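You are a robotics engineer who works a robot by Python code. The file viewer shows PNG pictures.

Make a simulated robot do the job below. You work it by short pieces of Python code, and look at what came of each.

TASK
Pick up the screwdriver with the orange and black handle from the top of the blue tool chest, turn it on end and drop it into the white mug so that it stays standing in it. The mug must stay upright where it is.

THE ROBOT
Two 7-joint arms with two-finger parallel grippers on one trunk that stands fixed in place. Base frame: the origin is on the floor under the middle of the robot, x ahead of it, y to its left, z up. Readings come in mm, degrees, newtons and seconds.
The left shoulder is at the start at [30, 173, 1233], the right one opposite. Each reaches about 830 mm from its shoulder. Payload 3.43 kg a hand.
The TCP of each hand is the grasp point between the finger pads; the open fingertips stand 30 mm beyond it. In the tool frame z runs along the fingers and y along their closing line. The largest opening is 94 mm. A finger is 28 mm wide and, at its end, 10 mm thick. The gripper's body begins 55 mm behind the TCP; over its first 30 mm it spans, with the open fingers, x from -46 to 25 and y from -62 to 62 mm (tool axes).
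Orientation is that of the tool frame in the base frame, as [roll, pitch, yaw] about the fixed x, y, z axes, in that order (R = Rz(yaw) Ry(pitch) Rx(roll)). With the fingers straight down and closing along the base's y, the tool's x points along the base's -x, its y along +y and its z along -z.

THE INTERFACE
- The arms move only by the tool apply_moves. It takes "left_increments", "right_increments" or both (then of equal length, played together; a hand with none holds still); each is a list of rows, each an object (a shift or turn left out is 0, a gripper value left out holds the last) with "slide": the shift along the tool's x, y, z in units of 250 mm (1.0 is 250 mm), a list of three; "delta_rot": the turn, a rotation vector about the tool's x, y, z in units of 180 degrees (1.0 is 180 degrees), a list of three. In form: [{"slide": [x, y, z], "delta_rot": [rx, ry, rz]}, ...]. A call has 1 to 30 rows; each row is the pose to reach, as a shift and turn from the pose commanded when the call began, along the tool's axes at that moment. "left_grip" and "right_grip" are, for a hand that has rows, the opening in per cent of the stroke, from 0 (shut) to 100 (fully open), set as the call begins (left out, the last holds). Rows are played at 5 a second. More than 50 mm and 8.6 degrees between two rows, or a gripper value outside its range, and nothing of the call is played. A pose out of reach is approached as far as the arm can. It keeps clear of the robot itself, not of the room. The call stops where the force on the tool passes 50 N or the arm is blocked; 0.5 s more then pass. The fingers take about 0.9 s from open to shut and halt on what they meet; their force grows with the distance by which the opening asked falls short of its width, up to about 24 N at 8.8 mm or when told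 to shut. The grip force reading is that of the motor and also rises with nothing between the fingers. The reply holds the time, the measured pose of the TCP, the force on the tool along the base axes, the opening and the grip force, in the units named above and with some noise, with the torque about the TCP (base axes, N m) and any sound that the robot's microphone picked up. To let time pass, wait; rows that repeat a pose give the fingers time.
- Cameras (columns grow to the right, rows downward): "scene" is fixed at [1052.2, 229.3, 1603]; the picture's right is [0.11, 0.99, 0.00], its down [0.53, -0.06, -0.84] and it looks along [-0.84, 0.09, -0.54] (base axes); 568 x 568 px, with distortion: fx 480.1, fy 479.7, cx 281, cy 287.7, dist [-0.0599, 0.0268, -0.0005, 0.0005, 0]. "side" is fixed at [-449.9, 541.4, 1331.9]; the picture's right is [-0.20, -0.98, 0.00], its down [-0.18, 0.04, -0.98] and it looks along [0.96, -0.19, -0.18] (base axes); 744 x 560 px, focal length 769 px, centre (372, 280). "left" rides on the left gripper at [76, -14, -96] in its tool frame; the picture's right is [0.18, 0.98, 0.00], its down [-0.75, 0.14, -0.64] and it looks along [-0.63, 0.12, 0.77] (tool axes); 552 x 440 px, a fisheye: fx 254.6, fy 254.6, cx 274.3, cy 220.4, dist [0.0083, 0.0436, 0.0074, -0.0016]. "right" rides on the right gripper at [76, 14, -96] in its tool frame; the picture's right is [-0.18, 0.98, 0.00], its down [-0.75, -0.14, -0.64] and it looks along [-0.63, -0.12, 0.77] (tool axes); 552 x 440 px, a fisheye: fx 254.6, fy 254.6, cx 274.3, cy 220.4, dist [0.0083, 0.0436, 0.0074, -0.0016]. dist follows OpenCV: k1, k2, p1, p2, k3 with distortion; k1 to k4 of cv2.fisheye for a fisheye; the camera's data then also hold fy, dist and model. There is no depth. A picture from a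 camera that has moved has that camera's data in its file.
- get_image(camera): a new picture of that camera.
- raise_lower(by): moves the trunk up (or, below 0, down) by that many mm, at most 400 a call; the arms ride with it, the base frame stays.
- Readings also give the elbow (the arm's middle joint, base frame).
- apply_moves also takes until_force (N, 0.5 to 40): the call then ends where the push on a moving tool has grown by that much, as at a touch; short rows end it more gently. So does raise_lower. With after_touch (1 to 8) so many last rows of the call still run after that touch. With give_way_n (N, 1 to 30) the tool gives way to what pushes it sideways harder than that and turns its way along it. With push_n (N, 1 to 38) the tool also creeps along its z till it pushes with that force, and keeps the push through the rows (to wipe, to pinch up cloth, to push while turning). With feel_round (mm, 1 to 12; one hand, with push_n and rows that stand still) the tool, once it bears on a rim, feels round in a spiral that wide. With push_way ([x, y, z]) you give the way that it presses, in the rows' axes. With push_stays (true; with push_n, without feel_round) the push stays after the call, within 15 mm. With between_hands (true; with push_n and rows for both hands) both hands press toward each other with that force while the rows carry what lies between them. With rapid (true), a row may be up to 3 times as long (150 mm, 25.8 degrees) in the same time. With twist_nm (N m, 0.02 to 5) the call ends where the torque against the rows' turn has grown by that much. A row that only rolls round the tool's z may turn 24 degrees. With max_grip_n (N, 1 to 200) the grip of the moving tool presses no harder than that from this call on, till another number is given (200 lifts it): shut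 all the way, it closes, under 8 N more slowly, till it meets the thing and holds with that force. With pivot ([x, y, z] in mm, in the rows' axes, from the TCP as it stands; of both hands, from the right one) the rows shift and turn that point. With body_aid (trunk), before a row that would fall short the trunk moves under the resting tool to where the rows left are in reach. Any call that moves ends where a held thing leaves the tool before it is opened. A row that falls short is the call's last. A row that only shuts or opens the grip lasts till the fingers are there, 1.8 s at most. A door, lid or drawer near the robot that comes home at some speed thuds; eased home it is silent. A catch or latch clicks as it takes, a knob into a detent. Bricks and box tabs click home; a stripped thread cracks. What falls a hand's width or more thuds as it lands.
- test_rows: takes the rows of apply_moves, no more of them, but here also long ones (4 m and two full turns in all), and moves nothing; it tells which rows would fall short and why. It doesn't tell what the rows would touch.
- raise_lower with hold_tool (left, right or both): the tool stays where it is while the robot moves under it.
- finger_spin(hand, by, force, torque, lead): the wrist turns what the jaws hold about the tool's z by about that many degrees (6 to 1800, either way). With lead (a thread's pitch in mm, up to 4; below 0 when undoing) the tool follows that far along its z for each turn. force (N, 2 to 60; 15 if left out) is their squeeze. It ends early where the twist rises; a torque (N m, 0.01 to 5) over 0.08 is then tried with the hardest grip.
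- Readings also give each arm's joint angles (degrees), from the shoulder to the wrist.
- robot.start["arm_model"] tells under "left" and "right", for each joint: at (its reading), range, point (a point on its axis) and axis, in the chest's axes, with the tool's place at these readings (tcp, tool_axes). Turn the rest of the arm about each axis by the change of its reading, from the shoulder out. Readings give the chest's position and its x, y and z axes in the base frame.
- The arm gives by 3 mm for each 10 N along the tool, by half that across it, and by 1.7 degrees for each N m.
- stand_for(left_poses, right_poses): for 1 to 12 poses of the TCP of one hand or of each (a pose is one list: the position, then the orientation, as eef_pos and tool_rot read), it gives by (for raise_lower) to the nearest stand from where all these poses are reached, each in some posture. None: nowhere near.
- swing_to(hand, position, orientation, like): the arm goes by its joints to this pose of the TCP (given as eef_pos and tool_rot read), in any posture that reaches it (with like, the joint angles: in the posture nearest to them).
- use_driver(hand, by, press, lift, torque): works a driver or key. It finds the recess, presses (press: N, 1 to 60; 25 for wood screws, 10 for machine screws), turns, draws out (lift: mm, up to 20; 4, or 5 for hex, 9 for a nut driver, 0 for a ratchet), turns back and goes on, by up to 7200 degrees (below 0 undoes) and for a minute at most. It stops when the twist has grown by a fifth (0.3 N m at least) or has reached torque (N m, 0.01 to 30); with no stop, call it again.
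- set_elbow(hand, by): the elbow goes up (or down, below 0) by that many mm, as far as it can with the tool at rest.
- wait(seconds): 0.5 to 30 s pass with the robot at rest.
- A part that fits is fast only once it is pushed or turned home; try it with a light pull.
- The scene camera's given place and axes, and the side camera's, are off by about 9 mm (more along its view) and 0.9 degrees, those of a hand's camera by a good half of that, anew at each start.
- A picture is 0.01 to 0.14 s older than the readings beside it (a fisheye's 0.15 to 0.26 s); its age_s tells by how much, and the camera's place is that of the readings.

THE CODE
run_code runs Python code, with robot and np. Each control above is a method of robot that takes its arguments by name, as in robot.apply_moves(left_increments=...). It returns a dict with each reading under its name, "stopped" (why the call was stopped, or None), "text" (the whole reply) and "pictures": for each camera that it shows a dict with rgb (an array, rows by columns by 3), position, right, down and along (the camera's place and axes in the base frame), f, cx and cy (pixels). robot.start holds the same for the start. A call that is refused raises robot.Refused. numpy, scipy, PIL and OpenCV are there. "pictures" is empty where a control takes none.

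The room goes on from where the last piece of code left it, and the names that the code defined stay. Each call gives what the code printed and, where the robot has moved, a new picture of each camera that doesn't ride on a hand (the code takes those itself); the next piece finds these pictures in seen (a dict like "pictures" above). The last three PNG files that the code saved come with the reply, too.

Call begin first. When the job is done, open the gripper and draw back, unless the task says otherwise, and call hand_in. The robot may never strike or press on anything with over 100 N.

Request:
begin()

```text
The code runs in /workdir/runs/start0.
t: 0.0
left_eef_pos: [147.3, 526.2, 1312.6]
left_tool_rot: [179.9, -0.1, -180.0]
left_wrist_force: [0.3, 0.3, -0.5]
left_wrist_torque: [-0.01, 0.03, -0.01]
left_opening: 94.1
left_grasp_force: 0.0
left_joint angles: [51.9, -11.9, -8.9, 96.0, -11.7, 78.2, -60.3]
left_elbow: [4.7, 262.4, 1541.7]
right_eef_pos: [429.5, 0.7, 1294.0]
right_tool_rot: [-180.0, 0.1, -180.0]
right_wrist_force: [0.2, 0.7, -0.6]
right_wrist_torque: [-0.04, -0.02, -0.01]
right_opening: 94.2
right_grasp_force: 0.1
right_joint angles: [-34.1, 28.3, -2.4, 83.5, -16.0, 79.5, 36.5]
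right_elbow: [180.0, -168.8, 1518.1]
trunk travel left (down, up): [-350.0, 60.0]
chest position: [0.2, -0.3, 1232.8]
chest axes: [[1.0, 0.0004, 0.0], [-0.0004, 1.0, 0.0], [0.0, 0.0, 1.0]]
at 0 s; pictures: scene, side
```

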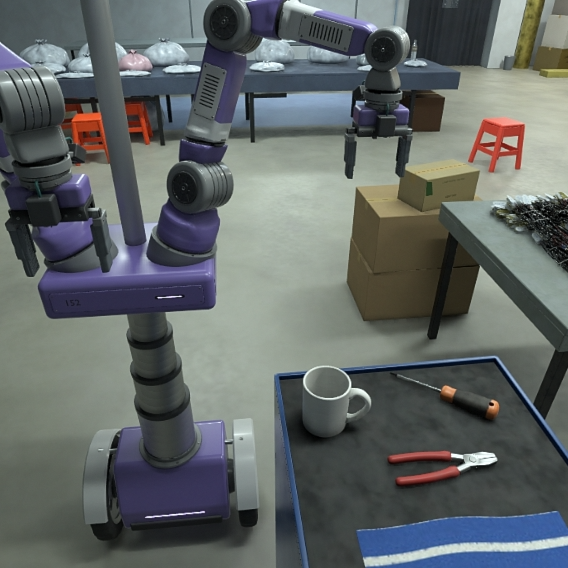

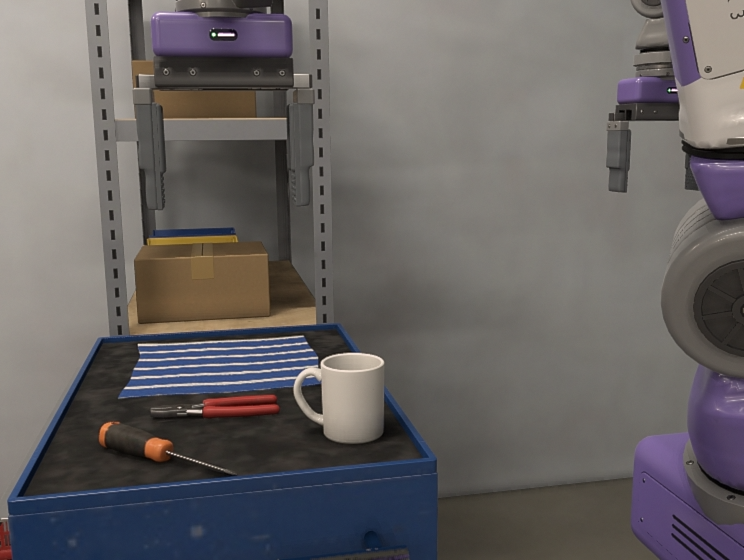

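```python
import numpy as np, cv2
from PIL import Image
from scipy.spatial.transform import Rotation as Rot
print(robot.start.keys())
print(robot.start['arm_model'])
P0 = robot.start['pictures']
for k,v in P0.items():
    print(k, {a:b for a,b in v.items() if a!='rgb'})
r = robot.get_image(camera='left')
print(r.keys())
L0 = r['pictures']['left']
print({a:b for a,b in L0.items() if a!='rgb'})
def save(im,name,s=2,box=None):
    if box is not None: im = im[box[1]:box[3],box[0]:box[2]]
    Image.fromarray(im).resize((int(im.shape[1]*s),int(im.shape[0]*s)),Image.BICUBIC).save(name)
save(L0['rgb'],'l.png',2)
save(P0['scene']['rgb'],'sc.png',4,(268,340,568,568))
save(P0['side']['rgb'],'si.png',3,(0,300,460,560))
```

```text
dict_keys(['stopped', 'text', 't', 'left_eef_pos', 'left_tool_rot', 'left_wrist_force', 'left_wrist_torque', 'left_opening', 'left_grasp_force', 'left_joint angles', 'left_elbow', 'right_eef_pos', 'right_tool_rot', 'right_wrist_force', 'right_wrist_torque', 'right_opening', 'right_grasp_force', 'right_joint angles', 'right_elbow', 'trunk travel left (down, up)', 'chest position', 'chest axes', 'pictures', 'arm_model'])
{'left': {'at': [51.93, -11.94, -8.92, 96.04, -11.67, 78.25, -60.33], 'range': [[-129.0, 129.0], [-84.0, 118.0], [-147.0, 147.0], [2.0, 147.0], [-164.0, 164.0], [-115.0, 115.0], [-172.0, 172.0]], 'point': [[30.0, 119.2, -148.5], [30.0, 173.4, 0.0], [17.7, 191.1, 94.3], [5.7, 263.3, 310.7], [49.1, 354.0, 325.3], [147.2, 526.2, 284.1], [147.2, 526.2, 214.1]], 'axis': [[0.0, 0.3429, 0.9394], [-0.7873, 0.5792, -0.2114], [0.1275, -0.1825, -0.9749], [-0.8713, 0.4491, -0.1981], [-0.4847, -0.8506, 0.2037], [-0.8689, 0.4951, -0.0001], [-0.0001, 0.0001, 1.0]], 'slides': [False, False, False, False, False, False, False], 'tcp': [147.2, 526.2, 79.1], 'tool_axes':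 [[-1.0, 0.0, -0.0001], [0.0, 1.0, -0.0001], [0.0001, -0.0001, -1.0]]}, 'right': {'at': [-34.14, 28.31, -2.36, 83.51, -16.05, 79.53, 36.47], 'range': [[-129.0, 129.0], [-84.0, 118.0], [-147.0, 147.0], [2.0, 147.0], [-164.0, 164.0], [-115.0, 115.0], [-172.0, 172.0]], 'point': [[30.0, -119.2, -148.5], [30.0, -173.4, 0.0], [68.0, -178.5, 88.8], [183.2, -169.1, 285.9], [269.3, -117.6, 302.1], [429.4, 0.7, 265.3], [429.4, 0.7, 195.3]], 'axis': [[0.0, 0.3429, -0.9394], [-0.5612, 0.7775, 0.2838], [0.3925, -0.0519, 0.9183], [-0.5307, 0.8026, 0.2722], [0.7908, 0.5845, -0.1818], [-0.5944, 0.8042, 0.0004], [-0.0003, 0.0003, -1.0]], 'slides': [False, False, False, False, False, False, False], 'tcp': [429.3, 0.7, 60.3], 'tool_axes': [[-1.0, 0.0, 0.0003], [0.0, 1.0, 0.0003], [-0.0003, 0.0003, -1.0]]}}
scene {'position': array([1052.2,  229.3, 1603. ]), 'right': array([0.1106, 0.9939, 0.    ]), 'down': array([ 0.5342, -0.0595, -0.8432]), 'along': array([-0.8381,  0.0933, -0.5375]), 'f': 480.1, 'cx': 281.0, 'cy': 287.7, 'fy': 479.7, 'dist': array([-0.0599,  0.0268, -0.0005,  0.0005,  0.    ]), 'model': 'radial', 'age_s': 0.053}
right {'position': array([ 352.8,   15. , 1389.7]), 'right': array([ 1.853e-01,  9.827e-01, -2.000e-04]), 'down': array([ 0.7539, -0.142 ,  0.6415]), 'along': array([ 0.6304, -0.1189, -0.7672]), 'f': 254.6, 'cx': 274.3, 'cy': 220.4, 'fy': 254.6, 'dist': array([ 0.0083,  0.0436,  0.0074, -0.0016]), 'model': 'fisheye', 'age_s': 0.213}
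left {'position': array([  70.6,  511.9, 1409.2]), 'right': array([-1.839e-01,  9.829e-01, -4.000e-04]), 'down': array([0.7537, 0.1412, 0.6419]), 'along': array([ 0.631 ,  0.1178, -0.7668]), 'f': 254.6, 'cx': 274.3, 'cy': 220.4, 'fy': 254.6, 'dist': array([ 0.0083,  0.0436,  0.0074, -0.0016]), 'model': 'fisheye', 'age_s': 0.206}
side {'position': array([-449.9,  541.4, 1331.9]), 'right': array([-0.1954, -0.9807,  0.    ]), 'down': array([-0.1761,  0.0351, -0.9837]), 'along': array([ 0.9648, -0.1922, -0.1796]), 'f': 769.3, 'cx': 372.0, 'cy': 280.0, 'age_s': 0.098}
dict_keys(['stopped', 'text', 'taken', 'pictures'])
{'position': array([  70.6,  511.9, 1409.2]), 'right': array([-1.839e-01,  9.829e-01, -4.000e-04]), 'down': array([0.7537, 0.1412, 0.6419]), 'along': array([ 0.631 ,  0.1178, -0.7668]), 'f': 254.6, 'cx': 274.3, 'cy': 220.4, 'fy': 254.6, 'dist': array([ 0.0083,  0.0436,  0.0074, -0.0016]), 'model': 'fisheye', 'age_s': 0.206}
at 0 s; pictures: l.png, sc.png, si.png
```

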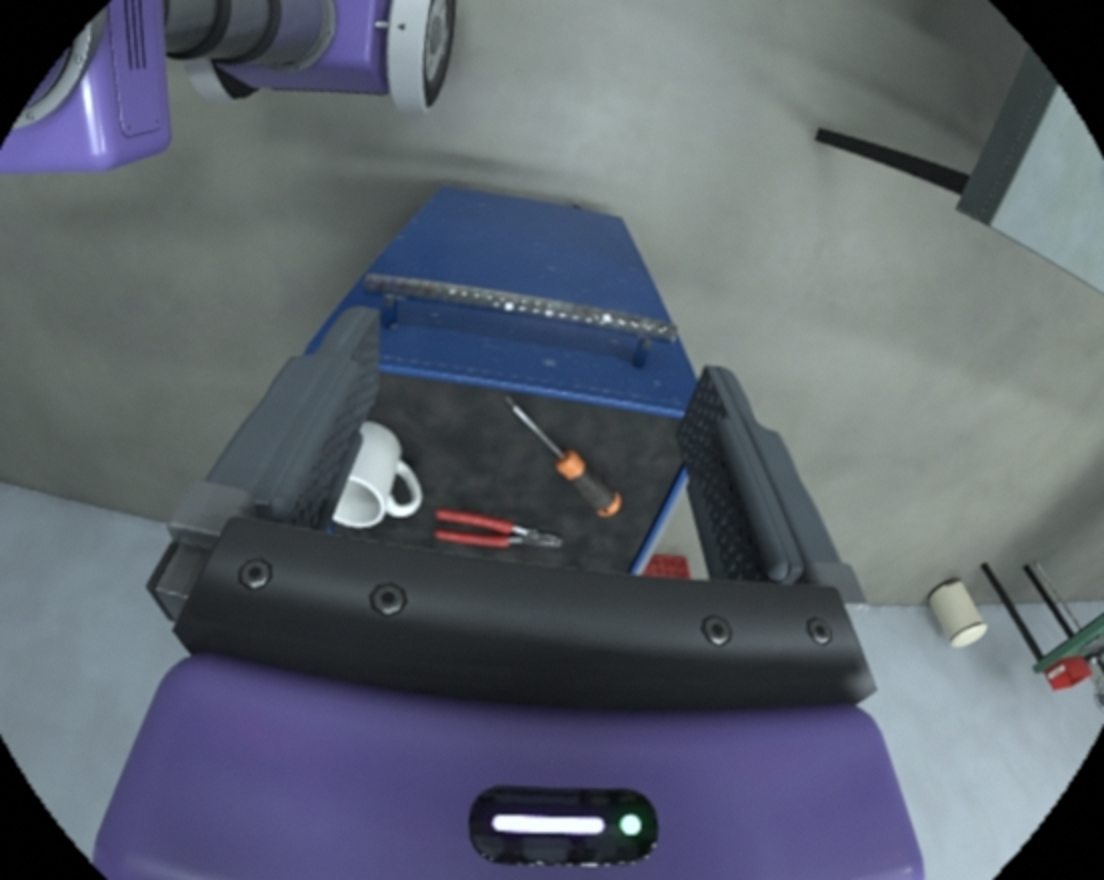

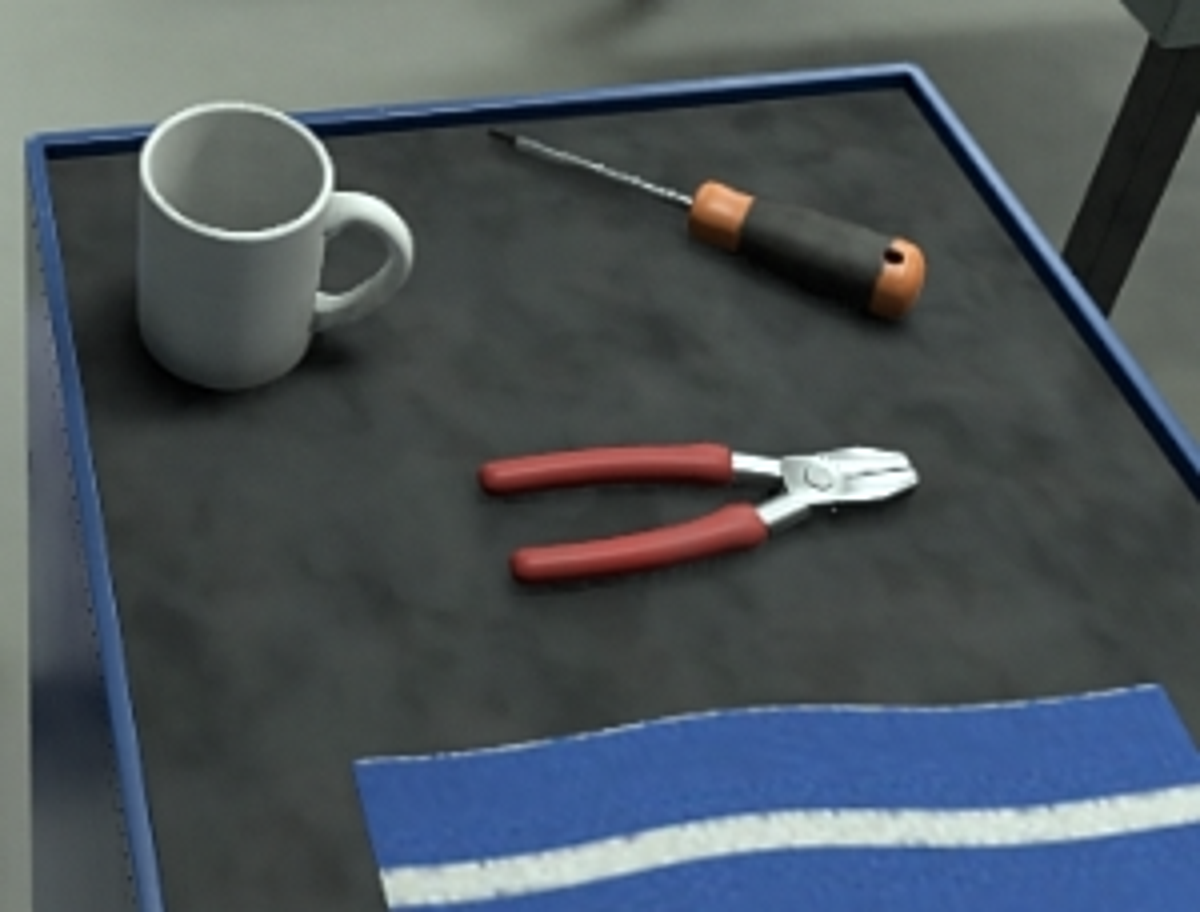

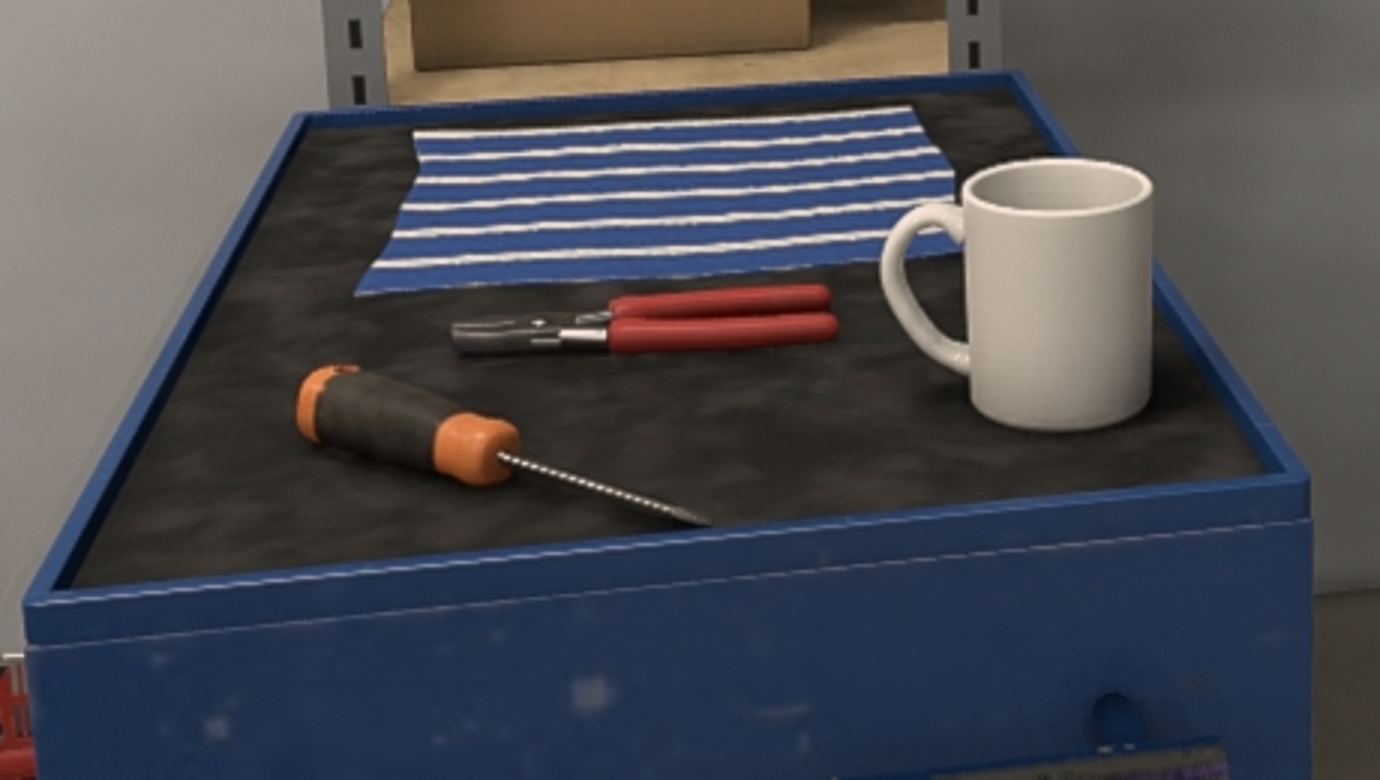

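```python
def ray(c,u,v):
    K=np.array([[c['f'],0,c['cx']],[0,c.get('fy',c['f']),c['cy']],[0,0,1.]])
    p=np.array([[[u,v]]],float)
    m=c.get('model')
    if m=='fisheye': x,y=cv2.fisheye.undistortPoints(p,K,np.array(c['dist'],float))[0,0]
    elif m=='radial': x,y=cv2.undistortPoints(p,K,np.array(c['dist'],float))[0,0]
    else: x,y=(u-c['cx'])/c['f'],(v-c['cy'])/c['f']
    d=x*np.array(c['right'])+y*np.array(c['down'])+np.array(c['along'])
    return np.array(c['position'],float), d/np.linalg.norm(d)
def proj(c,P):
    P=np.atleast_2d(np.array(P,float))
    q=(P-c['position'])@np.array([c['right'],c['down'],c['along']]).T
    K=np.array([[c['f'],0,c['cx']],[0,c.get('fy',c['f']),c['cy']],[0,0,1.]])
    m=c.get('model')
    if m=='fisheye': return cv2.fisheye.projectPoints(q[None],np.zeros(3),np.zeros(3),K,np.array(c['dist'],float))[0][0]
    d=np.array(c['dist'],float) if m=='radial' else np.zeros(5)
    return cv2.projectPoints(q,np.zeros(3),np.zeros(3),K,d)[0][:,0]
def tri(obs):
    A=np.zeros((3,3));b=np.zeros(3);rs=[]
    for c,u,v in obs:
        o,d=ray(c,u,v);M=np.eye(3)-np.outer(d,d);A+=M;b+=M@o;rs.append((o,M))
    p=np.linalg.solve(A,b)
    return p.round(1),[round(float(np.linalg.norm(M@(p-o))),1) for o,M in rs]
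def onz(c,u,v,z):
    o,d=ray(c,u,v);return o+d*(z-o[2])/d[2]
S,D=P0['scene'],P0['side']
sc=lambda x,y:(S,268+(x+.5)/4-.5,340+(y+.5)/4-.5)
si=lambda x,y:(D,(x+.5)/3-.5,300+(y+.5)/3-.5)
lf=lambda x,y:(L0,(x+.5)/2-.5,(y+.5)/2-.5)
pts={'tip':[sc(489,131),si(712,523),lf(506,397)],
'neck':[sc(693,203),si(500,456),lf(562,456)],
'butt':[sc(915,285),si(310,400),lf(614,513)],
'mugtop':[sc(236,170),si(1057,186)],
'cornerR':[sc(33,139),si(1305,476)],
'cornerL':[sc(915,66),si(28,600)],
'pliertip':[sc(917,473),si(452,330),lf(562,541)],
'cloth':[sc(1160,686),si(355,295)],
}
for k,o in pts.items(): print(k,tri(o), tri(o[:2]))
```

```text
tip (array([382.8, 524.6, 960.8]), [6.5, 7.2, 3.6]) (array([378. , 525.8, 958.9]), [6.2, 6.2])
neck (array([447.7, 602.3, 967.2]), [6.8, 10.6, 6.1]) (array([441.6, 605.6, 964.5]), [7.6, 7.6])
butt (array([515.3, 681.4, 974.4]), [11.3, 13.0, 10.8]) (array([504.8, 684.7, 967.9]), [9.0, 9.0])
mugtop (array([ 487.2,  374.1, 1051.3]), [6.7, 6.7]) (array([ 487.2,  374.1, 1051.3]), [6.7, 6.7])
cornerR (array([367.4, 299.6, 965.1]), [4.1, 4.1]) (array([367.4, 299.6, 965.1]), [4.1, 4.1])
cornerL (array([354.9, 760.5, 959.7]), [6.6, 6.6]) (array([354.9, 760.5, 959.7]), [6.6, 6.6])
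pliertip (array([602.7, 634.1, 965.9]), [5.9, 9.5, 5.6]) (array([598.5, 637.3, 963.1]), [6.8, 6.8])
cloth (array([691.9, 690.9, 951. ]), [7.9, 7.9]) (array([691.9, 690.9, 951. ]), [7.9, 7.9])
at 0 s; pictures: none, as the robot has not moved
```

```python
state={'r':robot.start}
def pose(r=None):
    r=r or state['r']
    return np.array(r['left_eef_pos'],float), Rot.from_euler('xyz',r['left_tool_rot'],degrees=True)
def mkR(x,z):
    z=np.array(z,float);z/=np.linalg.norm(z);x=np.array(x,float);x=x-z*(x@z);x/=np.linalg.norm(x)
    return Rot.from_matrix(np.array([x,np.cross(z,x),z]).T)
def rows_to(p,R,step=30,ang=6,hold=0,n=None):
    p0,R0=pose()
    dp=R0.inv().apply(np.array(p,float)-p0); rv=(R0.inv()*R).as_rotvec()
    if n is None: n=max(1,int(np.ceil(max(np.linalg.norm(dp)/step,np.degrees(np.linalg.norm(rv))/ang))))
    rows=[{'slide':list(map(float,dp*(i/n)/250)),'delta_rot':list(map(float,rv*(i/n)/np.pi))} for i in range(1,n+1)]
    return rows+[rows[-1]]*hold
def show(r):
    print({k:(np.round(r[k],2).tolist() if not isinstance(r[k],str) and r[k] is not None else r[k]) for k in ['stopped','t','left_eef_pos','left_tool_rot','left_wrist_force','left_wrist_torque','left_opening','left_grasp_force','left_joint angles','left_elbow','chest position'] if k in r})
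    extra=[l for l in r['text'].split('\n') if not (l.startswith(('left_','right_','t:','chest','trunk')))]
    if extra: print(extra)
def go(p,R,step=30,ang=6,hold=0,n=None,**kw):
    r=robot.apply_moves(left_increments=rows_to(p,R,step,ang,hold,n),**kw); state['r']=r; show(r); return r
shots=[]
def shot(name=None,s=2):
    r=robot.wait(seconds=0.5); state['r']=r
    c=robot.get_image(camera='left')['pictures']['left']; c['pose']=pose(); shots.append(c)
    if name: save(c['rgb'],name,s)
    return c
u0=np.array([-0.638,-0.770,0])
Rg=mkR(u0,[0,0,-1])
print(Rg.as_euler('xyz',degrees=True))
print(robot.test_rows(left_increments=rows_to([480,620,1180],Rg))['text'])
go([480,620,1180],Rg)
shot('l.png')
```

```text
[-180.            0.         -129.64417496]
left hand would fall short: row 12, 13 (row 12: the arm is stretched; short by 11.0 mm and 1.0 degrees; no clear posture reaches the last pose from here; it does with the tool turned by [23.0, -19.0, 0.0] degrees about the base axes; with body_aid the robot looks for a place from which the rows are in reach)
{'stopped': None, 't': 3.1, 'left_eef_pos': [443.8, 608.6, 1194.1], 'left_tool_rot': [-179.7, 0.0, -134.8], 'left_wrist_force': [-0.2, 0.0, 0.8], 'left_wrist_torque': [-0.02, -0.02, 0.01], 'left_opening': 94.1, 'left_grasp_force': 0.1, 'left_joint angles': [40.0, 54.5, -3.9, 13.2, -11.4, 98.6, 0.1], 'left_elbow': [245.0, 398.7, 1319.4], 'chest position': [-0.2, -0.6, 1233.2]}
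['left hand out of reach, approached as far as the arm can: row 12 (row 12: the arm is stretched; short by 10.0 mm and 1.0 degrees)', "left joints allow a turn about the tool's z of: [170.0, -170.0]"]
at 4 s; pictures: scene, side, l.png
```

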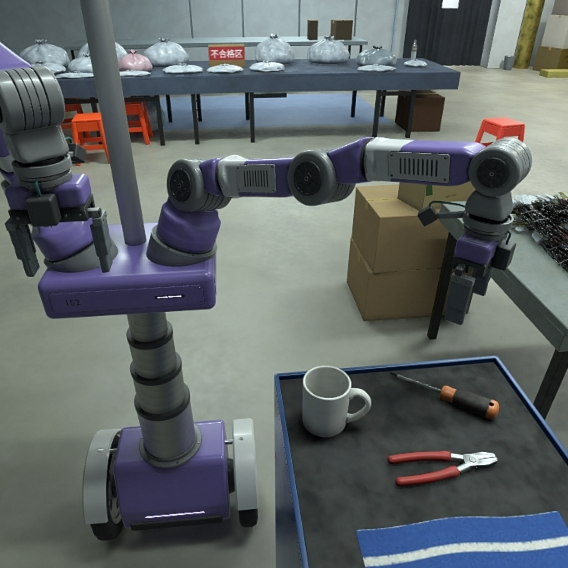

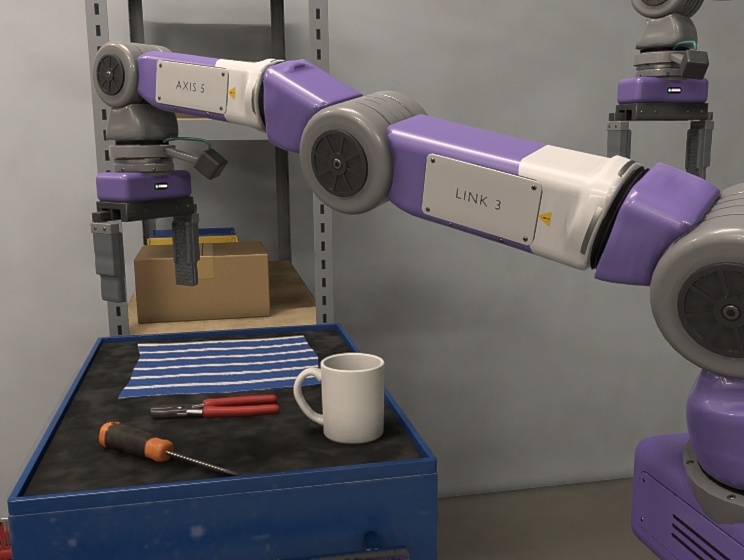

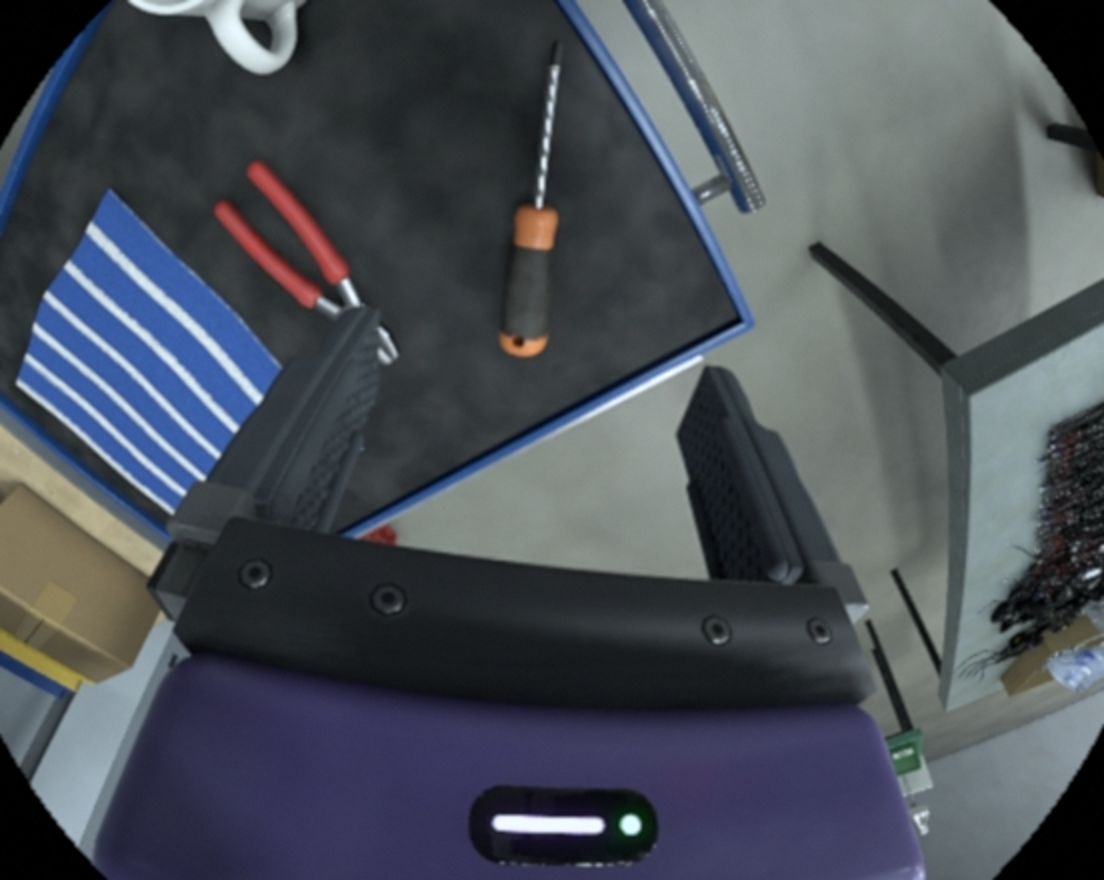

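```python
def Rgrasp(u,a):
    u=np.array([u[0],u[1],0.]);u/=np.linalg.norm(u);a=np.radians(a)
    return mkR(u,np.array([0,0,-1.])*np.cos(a)-u*np.sin(a))
def test(p,R):
    t=robot.test_rows(left_increments=rows_to(p,R))['text'];print(t);return t
Rg=Rgrasp(u0,15)
test([440,590,1090],Rg)
go([440,590,1090],Rg)
c2=shot('l2.png',2)
```

```text
every row is in reach
{'stopped': None, 't': 5.3, 'left_eef_pos': [442.3, 589.4, 1089.8], 'left_tool_rot': [-179.9, 15.1, -129.9], 'left_wrist_force': [-0.3, -0.2, 0.1], 'left_wrist_torque': [0.0, 0.02, 0.0], 'left_opening': 94.1, 'left_grasp_force': 0.0, 'left_joint angles': [37.4, 34.8, -6.7, 75.3, -18.1, 42.4, 16.9], 'left_elbow': [196.0, 381.3, 1419.4], 'chest position': [-0.7, 0.0, 1236.1]}
["left joints allow a turn about the tool's z of: [210.0, -200.0]"]
at 6 s; pictures: scene, side, l2.png
```

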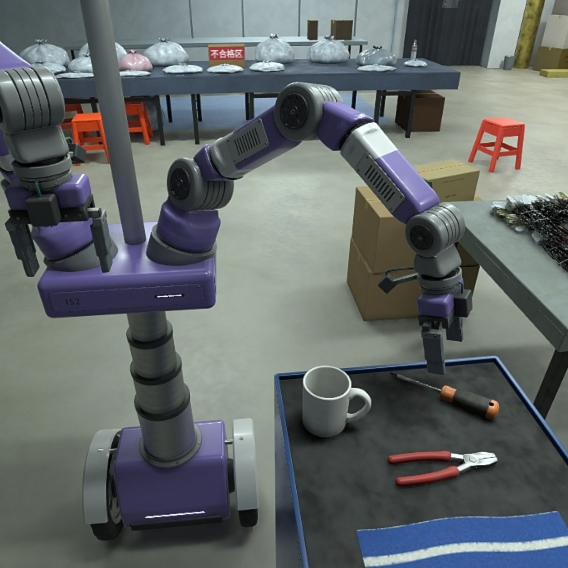

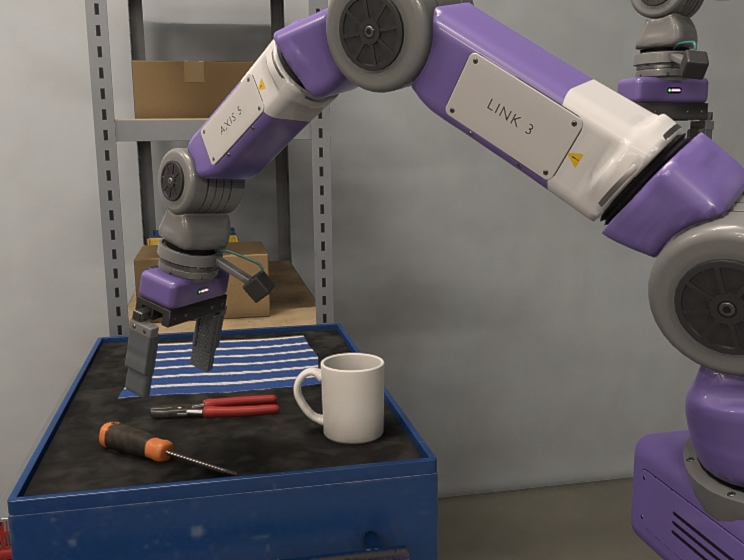

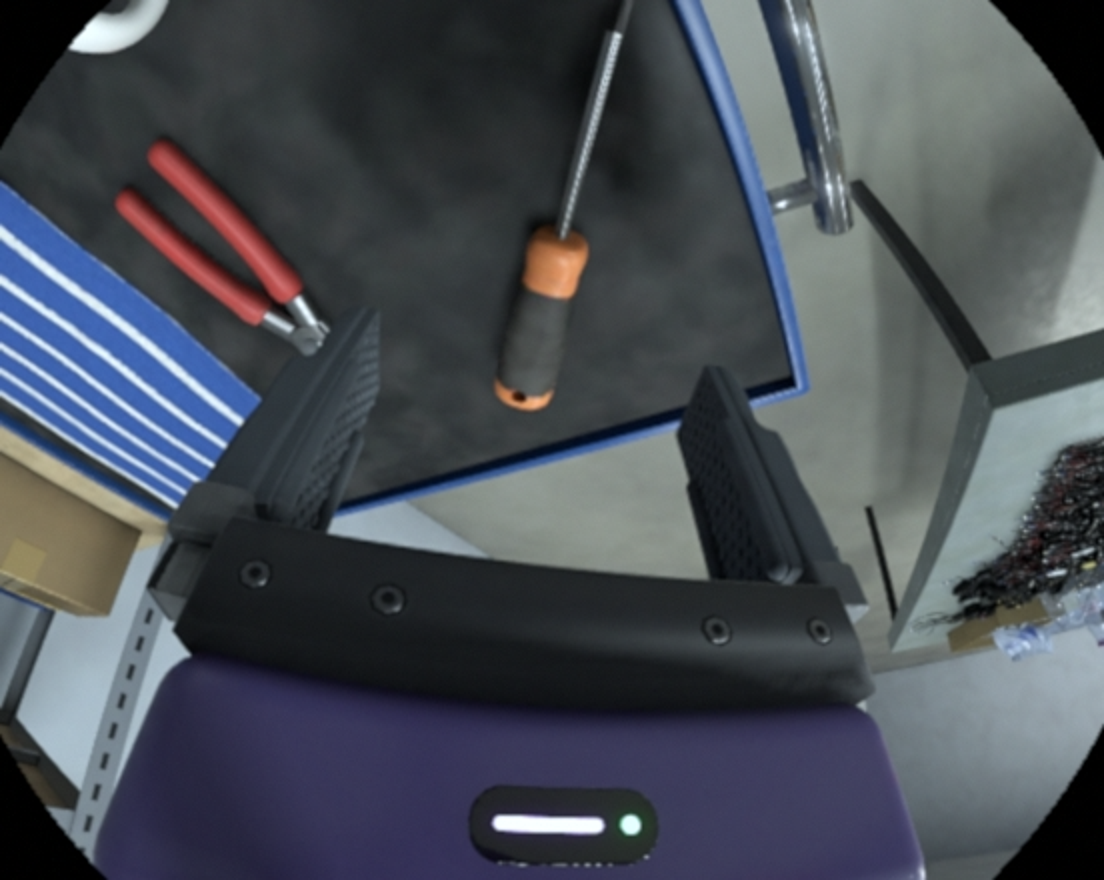

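```python
go([440,560,1150],Rg)
R3=Rgrasp([-0.9,-0.43],15)
test([480,480,1160],R3)
go([480,480,1160],R3)
c3=shot('l3.png',2)
R4=Rgrasp([-1,0],10)
go([490,380,1160],R4)
c4=shot('l4.png',2)
R5=Rgrasp([-0.5,0.85],20)
test([460,430,1160],R5)
go([460,430,1160],R5)
c5=shot('l5.png',2)
```

```text
{'stopped': None, 't': 6.8, 'left_eef_pos': [439.8, 559.1, 1149.9], 'left_tool_rot': [-179.9, 15.1, -129.4], 'left_wrist_force': [-0.2, 0.3, 0.2], 'left_wrist_torque': [-0.03, 0.02, -0.01], 'left_opening': 94.1, 'left_grasp_force': 0.0, 'left_joint angles': [31.8, 26.8, -7.9, 79.8, -19.7, 47.4, 20.9], 'left_elbow': [177.4, 358.0, 1460.2], 'chest position': [-0.7, -0.2, 1236.1]}
["left joints allow a turn about the tool's z of: [210.0, -200.0]"]
every row is in reach
{'stopped': None, 't': 8.2, 'left_eef_pos': [480.6, 480.6, 1159.6], 'left_tool_rot': [179.7, 14.7, -154.4], 'left_wrist_force': [0.8, 0.7, -1.0], 'left_wrist_torque': [-0.01, -0.06, -0.03], 'left_opening': 94.1, 'left_grasp_force': 0.0, 'left_joint angles': [28.4, 25.3, -0.9, 83.9, -21.1, 47.5, 5.3], 'left_elbow': [177.3, 345.9, 1468.7], 'chest position': [-0.5, -0.2, 1236.1]}
["left joints allow a turn about the tool's z of: [190.0, -220.0]"]
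{'stopped': None, 't': 10.1, 'left_eef_pos': [489.0, 379.1, 1158.7], 'left_tool_rot': [179.9, 10.2, 179.7], 'left_wrist_force': [-0.5, 0.3, 0.2], 'left_wrist_torque': [0.02, -0.02, -0.01], 'left_opening': 94.1, 'left_grasp_force': 0.0, 'left_joint angles': [23.7, 24.0, 5.6, 90.8, -23.0, 50.7, -8.6], 'left_elbow': [181.2, 329.1, 1478.2], 'chest position': [-0.6, -0.2, 1236.1]}
["left joints allow a turn about the tool's z of: [180.0, -240.0]"]
every row is in reach
{'stopped': None, 't': 13.3, 'left_eef_pos': [460.5, 429.1, 1161.2], 'left_tool_rot': [-179.7, 20.0, 120.4], 'left_wrist_force': [0.0, 0.0, 0.3], 'left_wrist_torque': [-0.02, 0.0, 0.0], 'left_opening': 94.1, 'left_grasp_force': 0.0, 'left_joint angles': [48.7, 28.4, 23.3, 79.9, -9.3, 64.2, -87.0], 'left_elbow': [159.3, 383.5, 1442.6], 'chest position': [-0.7, 0.1, 1236.1]}
["left joints allow a turn about the tool's z of: [110.0, -280.0]"]
at 14 s; pictures: scene, side, l3.png, l4.png, l5.png
```

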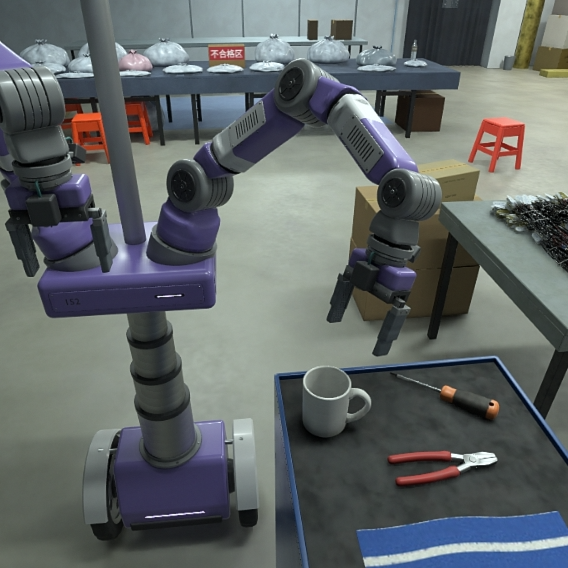

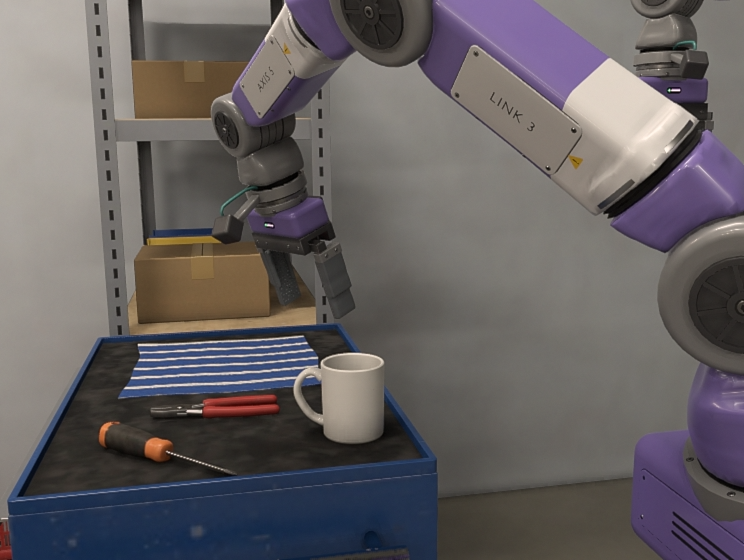

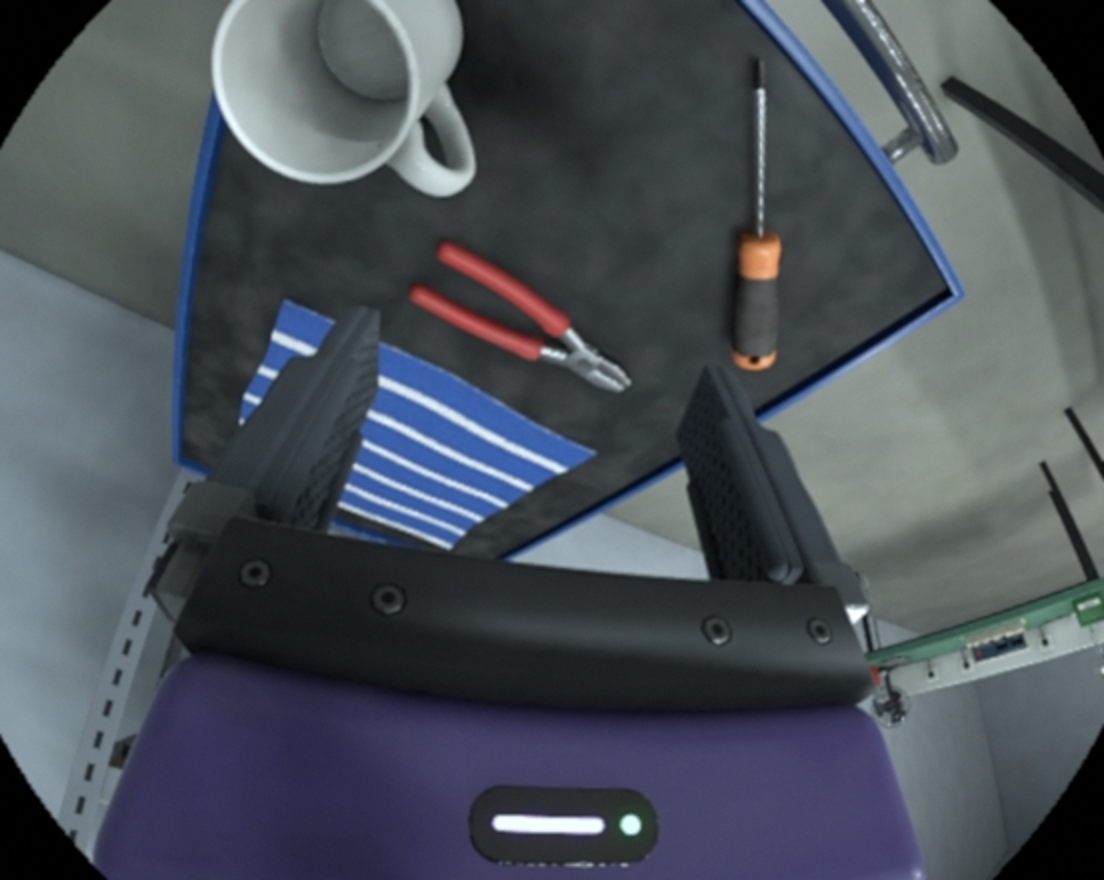

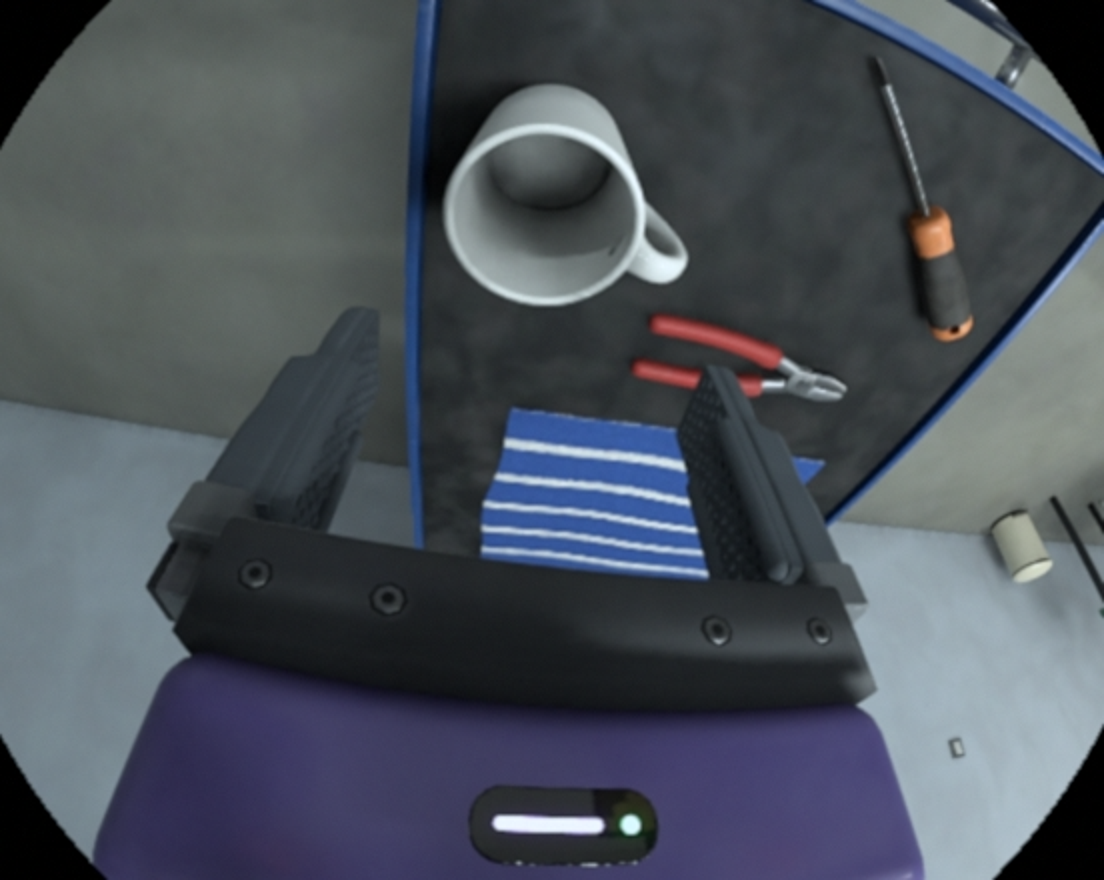

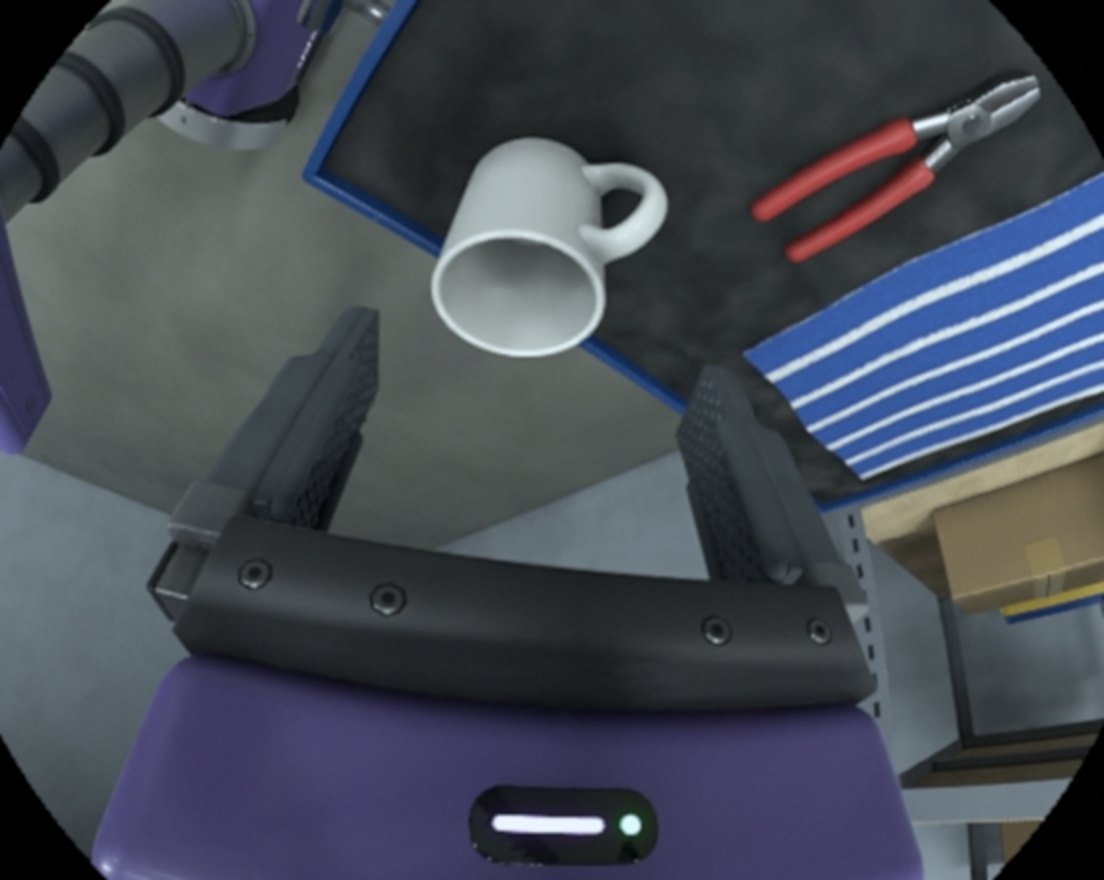

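```python
from scipy.optimize import least_squares
c1=shots[0]
L0['pose']=pose(robot.start)
def H(c):return lambda x,y:(c,(x+.5)/2-.5,(y+.5)/2-.5)
h0,h1,h2,h3,h4,h5=[H(c) for c in (L0,c1,c2,c3,c4,c5)]
obs={'tip':[h0(506,397),h1(557,42),h3(759,59),h4(877,57),sc(489,131)],
'dark':[h1(555,65),h2(617,34),h3(760,89),h4(887,86),sc(517,142),si(668,509)],
'neck':[h0(562,456),h1(540,207),h2(563,236),h3(760,235),h4(926,214),si(500,456)],
'hole':[h1(519,341),h2(519,396),h3(755,360),h4(955,329),sc(893,256),si(343,369)],
'cornerL':[h1(750,323),h2(805,390),h3(961,294),sc(915,66),si(28,600)],
'cornerR':[h5(305,177),sc(30,137),si(1307,476)],
'clothA':[h1(109,190),h3(286,299),h4(512,408),h5(744,354),sc(354,761)],
'clothB':[h3(597,453),h4(825,461),sc(1160,686),si(355,295)],
'h1':[h0(441,515),h1(255,170),h2(159,151),h3(446,251),h4(658,324),h5(761,212),sc(493,478),si(826,327)],
'h2':[h0(440,537),h1(222,209),h2(125,200),h3(418,294),h4(640,369),h5(795,253),sc(526,565),si(820,296)],
'pivot':[h3(585,362),h4(803,383),h5(971,123),sc(818,479),si(540,322)],
}
rim=[h4(547,128),h4(448,210),h4(547,302),h4(641,215),h5(519,234),h5(436,288),h5(523,353),h5(602,293),h3(217,65),h3(322,179),h3(414,90),
 sc(143,165),sc(228,104),sc(330,177),sc(246,238),si(965,189),si(1060,160),si(1150,184),si(1058,212)]
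def corr(c,e):
    c=dict(c);A=np.array([c['right'],c['down'],c['along']]).T
    c['position']=c['position']+A@e[:3]
    B=A@Rot.from_rotvec(np.radians(e[3:])).as_matrix()
    c['right'],c['down'],c['along']=B.T
    return c
def fix(c,x):
    if c.get('model')=='fisheye': return corr(c,x[0:6])
    if c.get('model')=='radial': return corr(c,x[6:12])
    return corr(c,x[12:18])
names=list(obs)
x0=np.concatenate([np.zeros(18),[487,374,1051,37]]+[tri(obs[k])[0] for k in names])
th=np.linspace(0,2*np.pi,721)
def res(x,verbose=False):
    out=[x[0:3]/3.5,x[3:6]/.35,x[6:9]/6,x[9:12]/.6,x[12:15]/6,x[15:18]/.6]
    for i,k in enumerate(names):
        P=x[22+3*i:25+3*i]
        e=[(proj(fix(c,x),P)[0]-[u,v]) for c,u,v in obs[k]]
        if verbose: print(k,P.round(1),np.round(e,1).tolist())
        out+= [np.ravel(e)/0.8]
    e=[]
    for c,u,v in rim:
        cc=fix(c,x);q=onz(cc,u,v,x[20]);d=q[:2]-x[18:20];n=np.linalg.norm(d)
        q2=np.r_[x[18:20]+d/n*x[21],x[20]]
        e.append(np.linalg.norm(proj(cc,q2)[0]-[u,v])*np.sign(n-x[21]))
    if verbose: print('rim',x[18:22].round(1),np.round(e,1))
    out.append(np.array(e)/0.6)
    return np.concatenate(out)
sol=least_squares(res,x0,loss='soft_l1');X=sol.x
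res(X,True);print(X[:18].round(2).reshape(3,6))
cov=np.linalg.inv(sol.jac.T@sol.jac);print(np.sqrt(np.diag(cov))[:31].round(2))
PT={k:X[22+3*i:25+3*i] for i,k in enumerate(names)}
p,R=c5['pose']
for q in ([14,-47,30],[14,47,30],[-14,-47,30],[-14,47,30]):
    print(q,proj(fix(c5,X),p+R.apply(q))*2+.5,proj(c5,p+R.apply(q))*2+.5)
```

```text
tip [381.  525.9 967.4] [[0.4, 0.4], [0.3, -0.7], [0.6, -0.3], [-0.7, 1.4], [0.2, 0.2]]
dark [390.7 537.9 969.2] [[0.0, 0.7], [-0.3, -0.1], [1.2, -0.1], [-0.1, 0.0], [0.8, -0.3], [1.6, 0.2]]
neck [447.2 603.2 973.5] [[1.6, 0.7], [-0.9, -0.3], [-0.1, -0.3], [0.9, -0.6], [0.0, 0.4], [-0.3, 0.1]]
hole [506.6 666.9 993.2] [[-0.2, 0.0], [0.2, -0.2], [0.6, -0.5], [-0.5, 0.5], [0.2, -0.1], [-0.1, -0.2]]
cornerL [364.3 755.5 970.3] [[0.5, 0.4], [-0.5, -0.8], [0.7, 0.2], [-0.5, 0.6], [-0.1, -0.2]]
cornerR [362.1 301.2 970.9] [[-0.1, 0.2], [-0.2, -0.1], [-0.3, 0.2]]
clothA [688.1 381.9 964.3] [[-0.2, -0.6], [-0.0, 0.3], [0.4, 0.5], [-0.5, -0.5], [0.2, 0.2]]
clothB [696.2 684.9 962.1] [[0.2, -0.1], [-0.2, 0.7], [-0.0, -0.1], [-0.0, 0.3]]
h1 [580.3 464.9 968.9] [[0.1, -0.2], [-0.2, -0.4], [0.3, 1.0], [0.2, -0.1], [-0.6, 0.0], [-0.1, -0.6], [-0.0, 0.1], [0.3, -0.5]]
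h2 [621.1 465.1 969.7] [[0.1, -1.2], [-0.5, 0.1], [0.1, 0.9], [0.1, -0.4], [-0.5, -0.1], [-0.2, -0.2], [-0.1, -0.1], [-0.2, -0.2]]
pivot [600.8 592.9 974. ] [[0.6, 0.5], [-0.3, 0.6], [-0.7, -0.2], [0.3, -0.0], [0.2, 0.1]]
rim [ 482.5  374.2 1056.7   38.4] [ 0.9 -0.2 -0.1 -0.1 -0.7  0.5 -0.2  0.2 -1.2  0.6 -0.6 -0.2  0.2  0.1
  0.6  0.1  0.1  0.3 -0.1]
[[ 1.440e+00  8.700e-01 -2.870e+00  2.400e-01  6.000e-02 -9.000e-02]
 [ 1.670e+00 -7.290e+00 -2.530e+00 -3.000e-02  3.300e-01  1.000e-02]
 [ 1.270e+00  5.500e-01  1.597e+01  1.100e-01  4.000e-01  7.200e-01]]
[0.8  1.94 1.15 0.15 0.12 0.12 3.69 5.28 3.93 0.33 0.24 0.24 4.07 3.84
 4.15 0.22 0.23 0.22 0.51 0.63 1.97 0.23 0.75 0.89 2.48 0.55 0.68 2.05
 0.77 0.94 2.06]
[14, -47, 30] [[386.02157555 299.59595427]] [[387.85353586 297.73327474]]
[14, 47, 30] [[702.31931041 352.1328297 ]] [[710.29203995 351.17413639]]
[-14, -47, 30] [[385.19453686 380.6439303 ]] [[387.0608128  380.41743083]]
[-14, 47, 30] [[673.13869545 424.2451693 ]] [[680.07680915 424.32211696]]
at 14 s; pictures: none, as the robot has not moved
```

```python
def oz(o,z): return onz(fix(o[0],X),o[1],o[2],z)
for nm,h,prs,butt in (('c1',h1,[((516,222),(557,226)),((515,244),(553,249)),((505,305),(548,310)),((500,338),(547,343))],(522,356)),
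                 ('c2',h2,[((528,248),(588,258)),((523,284),(575,295)),((503,352),(561,362)),((495,390),(552,398))],(522,410)),
                 ('c3',h3,[((739,248),(780,250)),((740,275),(778,277)),((735,325),(777,327)),((733,357),(776,358))],(754,370))):
    for (a,b),z in zip(prs,(974.5,975.5,977.5,979)):
        A,B=oz(h(*a),z),oz(h(*b),z);print(nm,((A+B)/2).round(1),np.linalg.norm(A-B).round(1), np.linalg.norm((A+B)/2-PT['neck']).round(1))
    b=oz(h(*butt),984);print(' butt',b.round(1),np.linalg.norm(b-PT['neck']).round(1))
AM=robot.start['arm_model']['left']
lim=np.array(AM['range'])
def fk(q,chest=np.array([0,0,1236.])):
    Rt=np.eye(3);t=np.zeros(3);pts=[]
    for i in range(7):
        p=np.array(AM['point'][i]);pts.append(Rt@p+t+chest)
        Ri=Rot.from_rotvec(np.array(AM['axis'][i])*np.radians(q[i]-AM['at'][i])).as_matrix()
        t=t+Rt@(p-Ri@p);Rt=Rt@Ri
    return Rt@np.array(AM['tcp'])+t+chest,Rot.from_matrix(Rt@np.array(AM['tool_axes']).T),np.array(pts)
print(fk(state['r']['left_joint angles'])[0],pose()[0])
def ik(p,R,q0,w=0.01):
    def f(q):
        P,Q,_=fk(q);return np.r_[P-p,np.degrees((Q.inv()*R).as_rotvec())*3,(q-q0)*w]
    s=least_squares(f,np.clip(q0,lim[:,0]+3,lim[:,1]-3),bounds=(lim[:,0]+2,lim[:,1]-2));return s.x,np.linalg.norm(s.fun[:6])
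def Rend(yaw,a):
    y,a=np.radians(yaw),np.radians(a)
    return mkR([0,0,1],[np.cos(y)*np.cos(a),np.sin(y)*np.cos(a),-np.sin(a)])
rng=np.random.default_rng(0)
for yaw in (-130,-110,-90,-70,-50,-30,0,30,50):
    best=[]
    for k in range(8):
        q,e=ik(np.array([482,374,1085.]),Rend(yaw,15),np.r_[rng.uniform([0,0,-60,50],[80,60,60,120]),rng.uniform([-160,-100,-160],[160,100,160])])
        if e<1: best.append((np.min(np.minimum(q-lim[:,0],lim[:,1]-q)),q))
    best.sort(key=lambda a:-a[0])
    for m,q in best[:3]: print(yaw,round(m),q.round(),fk(q)[2][3].round())
```

```text
c1 [454.4 611.8 974.5] 25.8 11.3
c1 [464.1 623.1 975.5] 24.4 26.3
c1 [492.6 655.3 977.5] 29.2 69.3
c1 [508.6 674.2 979. ] 32.9 94.1
 butt [514.9 681.6 984. ] 104.2
c2 [452.9 609.7 974.5] 26.8 8.8
c2 [466.1 625.2 975.5] 24.8 29.1
c2 [495.  658.5 977.5] 30.9 73.2
c2 [513.6 680.4 979. ] 32.5 102.0
 butt [518.4 687.2 984. ] 110.6
c3 [454.6 610.1 974.5] 26.5 10.2
c3 [467.3 625.4 975.5] 25.6 30.1
c3 [494.1 656.4 977.5] 30.8 71.0
c3 [512.7 679.  979. ] 33.3 100.4
 butt [518.7 684.2 984. ] 108.5
[ 460.60327612  429.86098473 1160.93492185] [ 460.5  428.9 1161. ]
-90 5 [  60.   84.   85.   37.  150. -110. -102.] [ 222.  428. 1175.]
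-90 5 [  46.   68.   13.   37. -149. -110. -126.] [ 253.  409. 1242.]
-90 3 [ 43.  68.   3.  37.  39. 112.  52.] [ 260.  402. 1246.]
-70 39 [75. 70. 65. 68. -3. 76. 75.] [ 140.  479. 1226.]
-70 35 [62. 57. 30. 68. 29. 80. 55.] [ 182.  454. 1295.]
-70 28 [49. 53.  5. 68. 47. 87. 46.] [ 217.  426. 1319.]
-50 57 [71. 49. 34. 90. 44. 57. 47.] [ 135.  465. 1332.]
-50 46 [83. 58. 56. 90. 21. 49. 62.] [  96.  487. 1284.]
-50 40 [44. 44. -6. 90. 69. 75. 34.] [ 206.  410. 1371.]
-30 39 [ 27.  41. -28. 108.  99.  75.  21.] [ 232.  363. 1405.]
-30 39 [ 33.  39. -19. 108.  96.  70.  20.] [ 214.  380. 1406.]
-30 39 [ 67.  40.  24. 108.  81.  48.  21.] [ 134.  446. 1379.]
0 19 [ 59.  36.  21. 128. 140.  54. -19.] [ 151.  424. 1402.]
0 19 [ 32.  34. -11. 128. 140.  65.  -4.] [ 205.  368. 1427.]
0 19 [ 53.  35.  13. 128. 140.  57. -15.] [ 165.  411. 1411.]
30 14 [ 68.  53.  49. 133.   3. -80. 125.] [ 158.  460. 1318.]
30 14 [ 51.  43.  30. 133.   6. -79. 142.] [ 195.  414. 1377.]
30 10 [ 89. 108.  87. 133.  -8. -77.  61.] [  72.  426. 1038.]
50 20 [  -8.   47.  -25.  127. -138.   71.   -6.] [ 286.  220. 1430.]
50 20 [  -0.   44.  -16.  127. -139.   76.  -11.] [ 280.  252. 1427.]
50 20 [   1.   44.  -15.  127. -139.   76.  -12.] [ 279.  256. 1426.]
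at 14 s; pictures: none, as the robot has not moved
```

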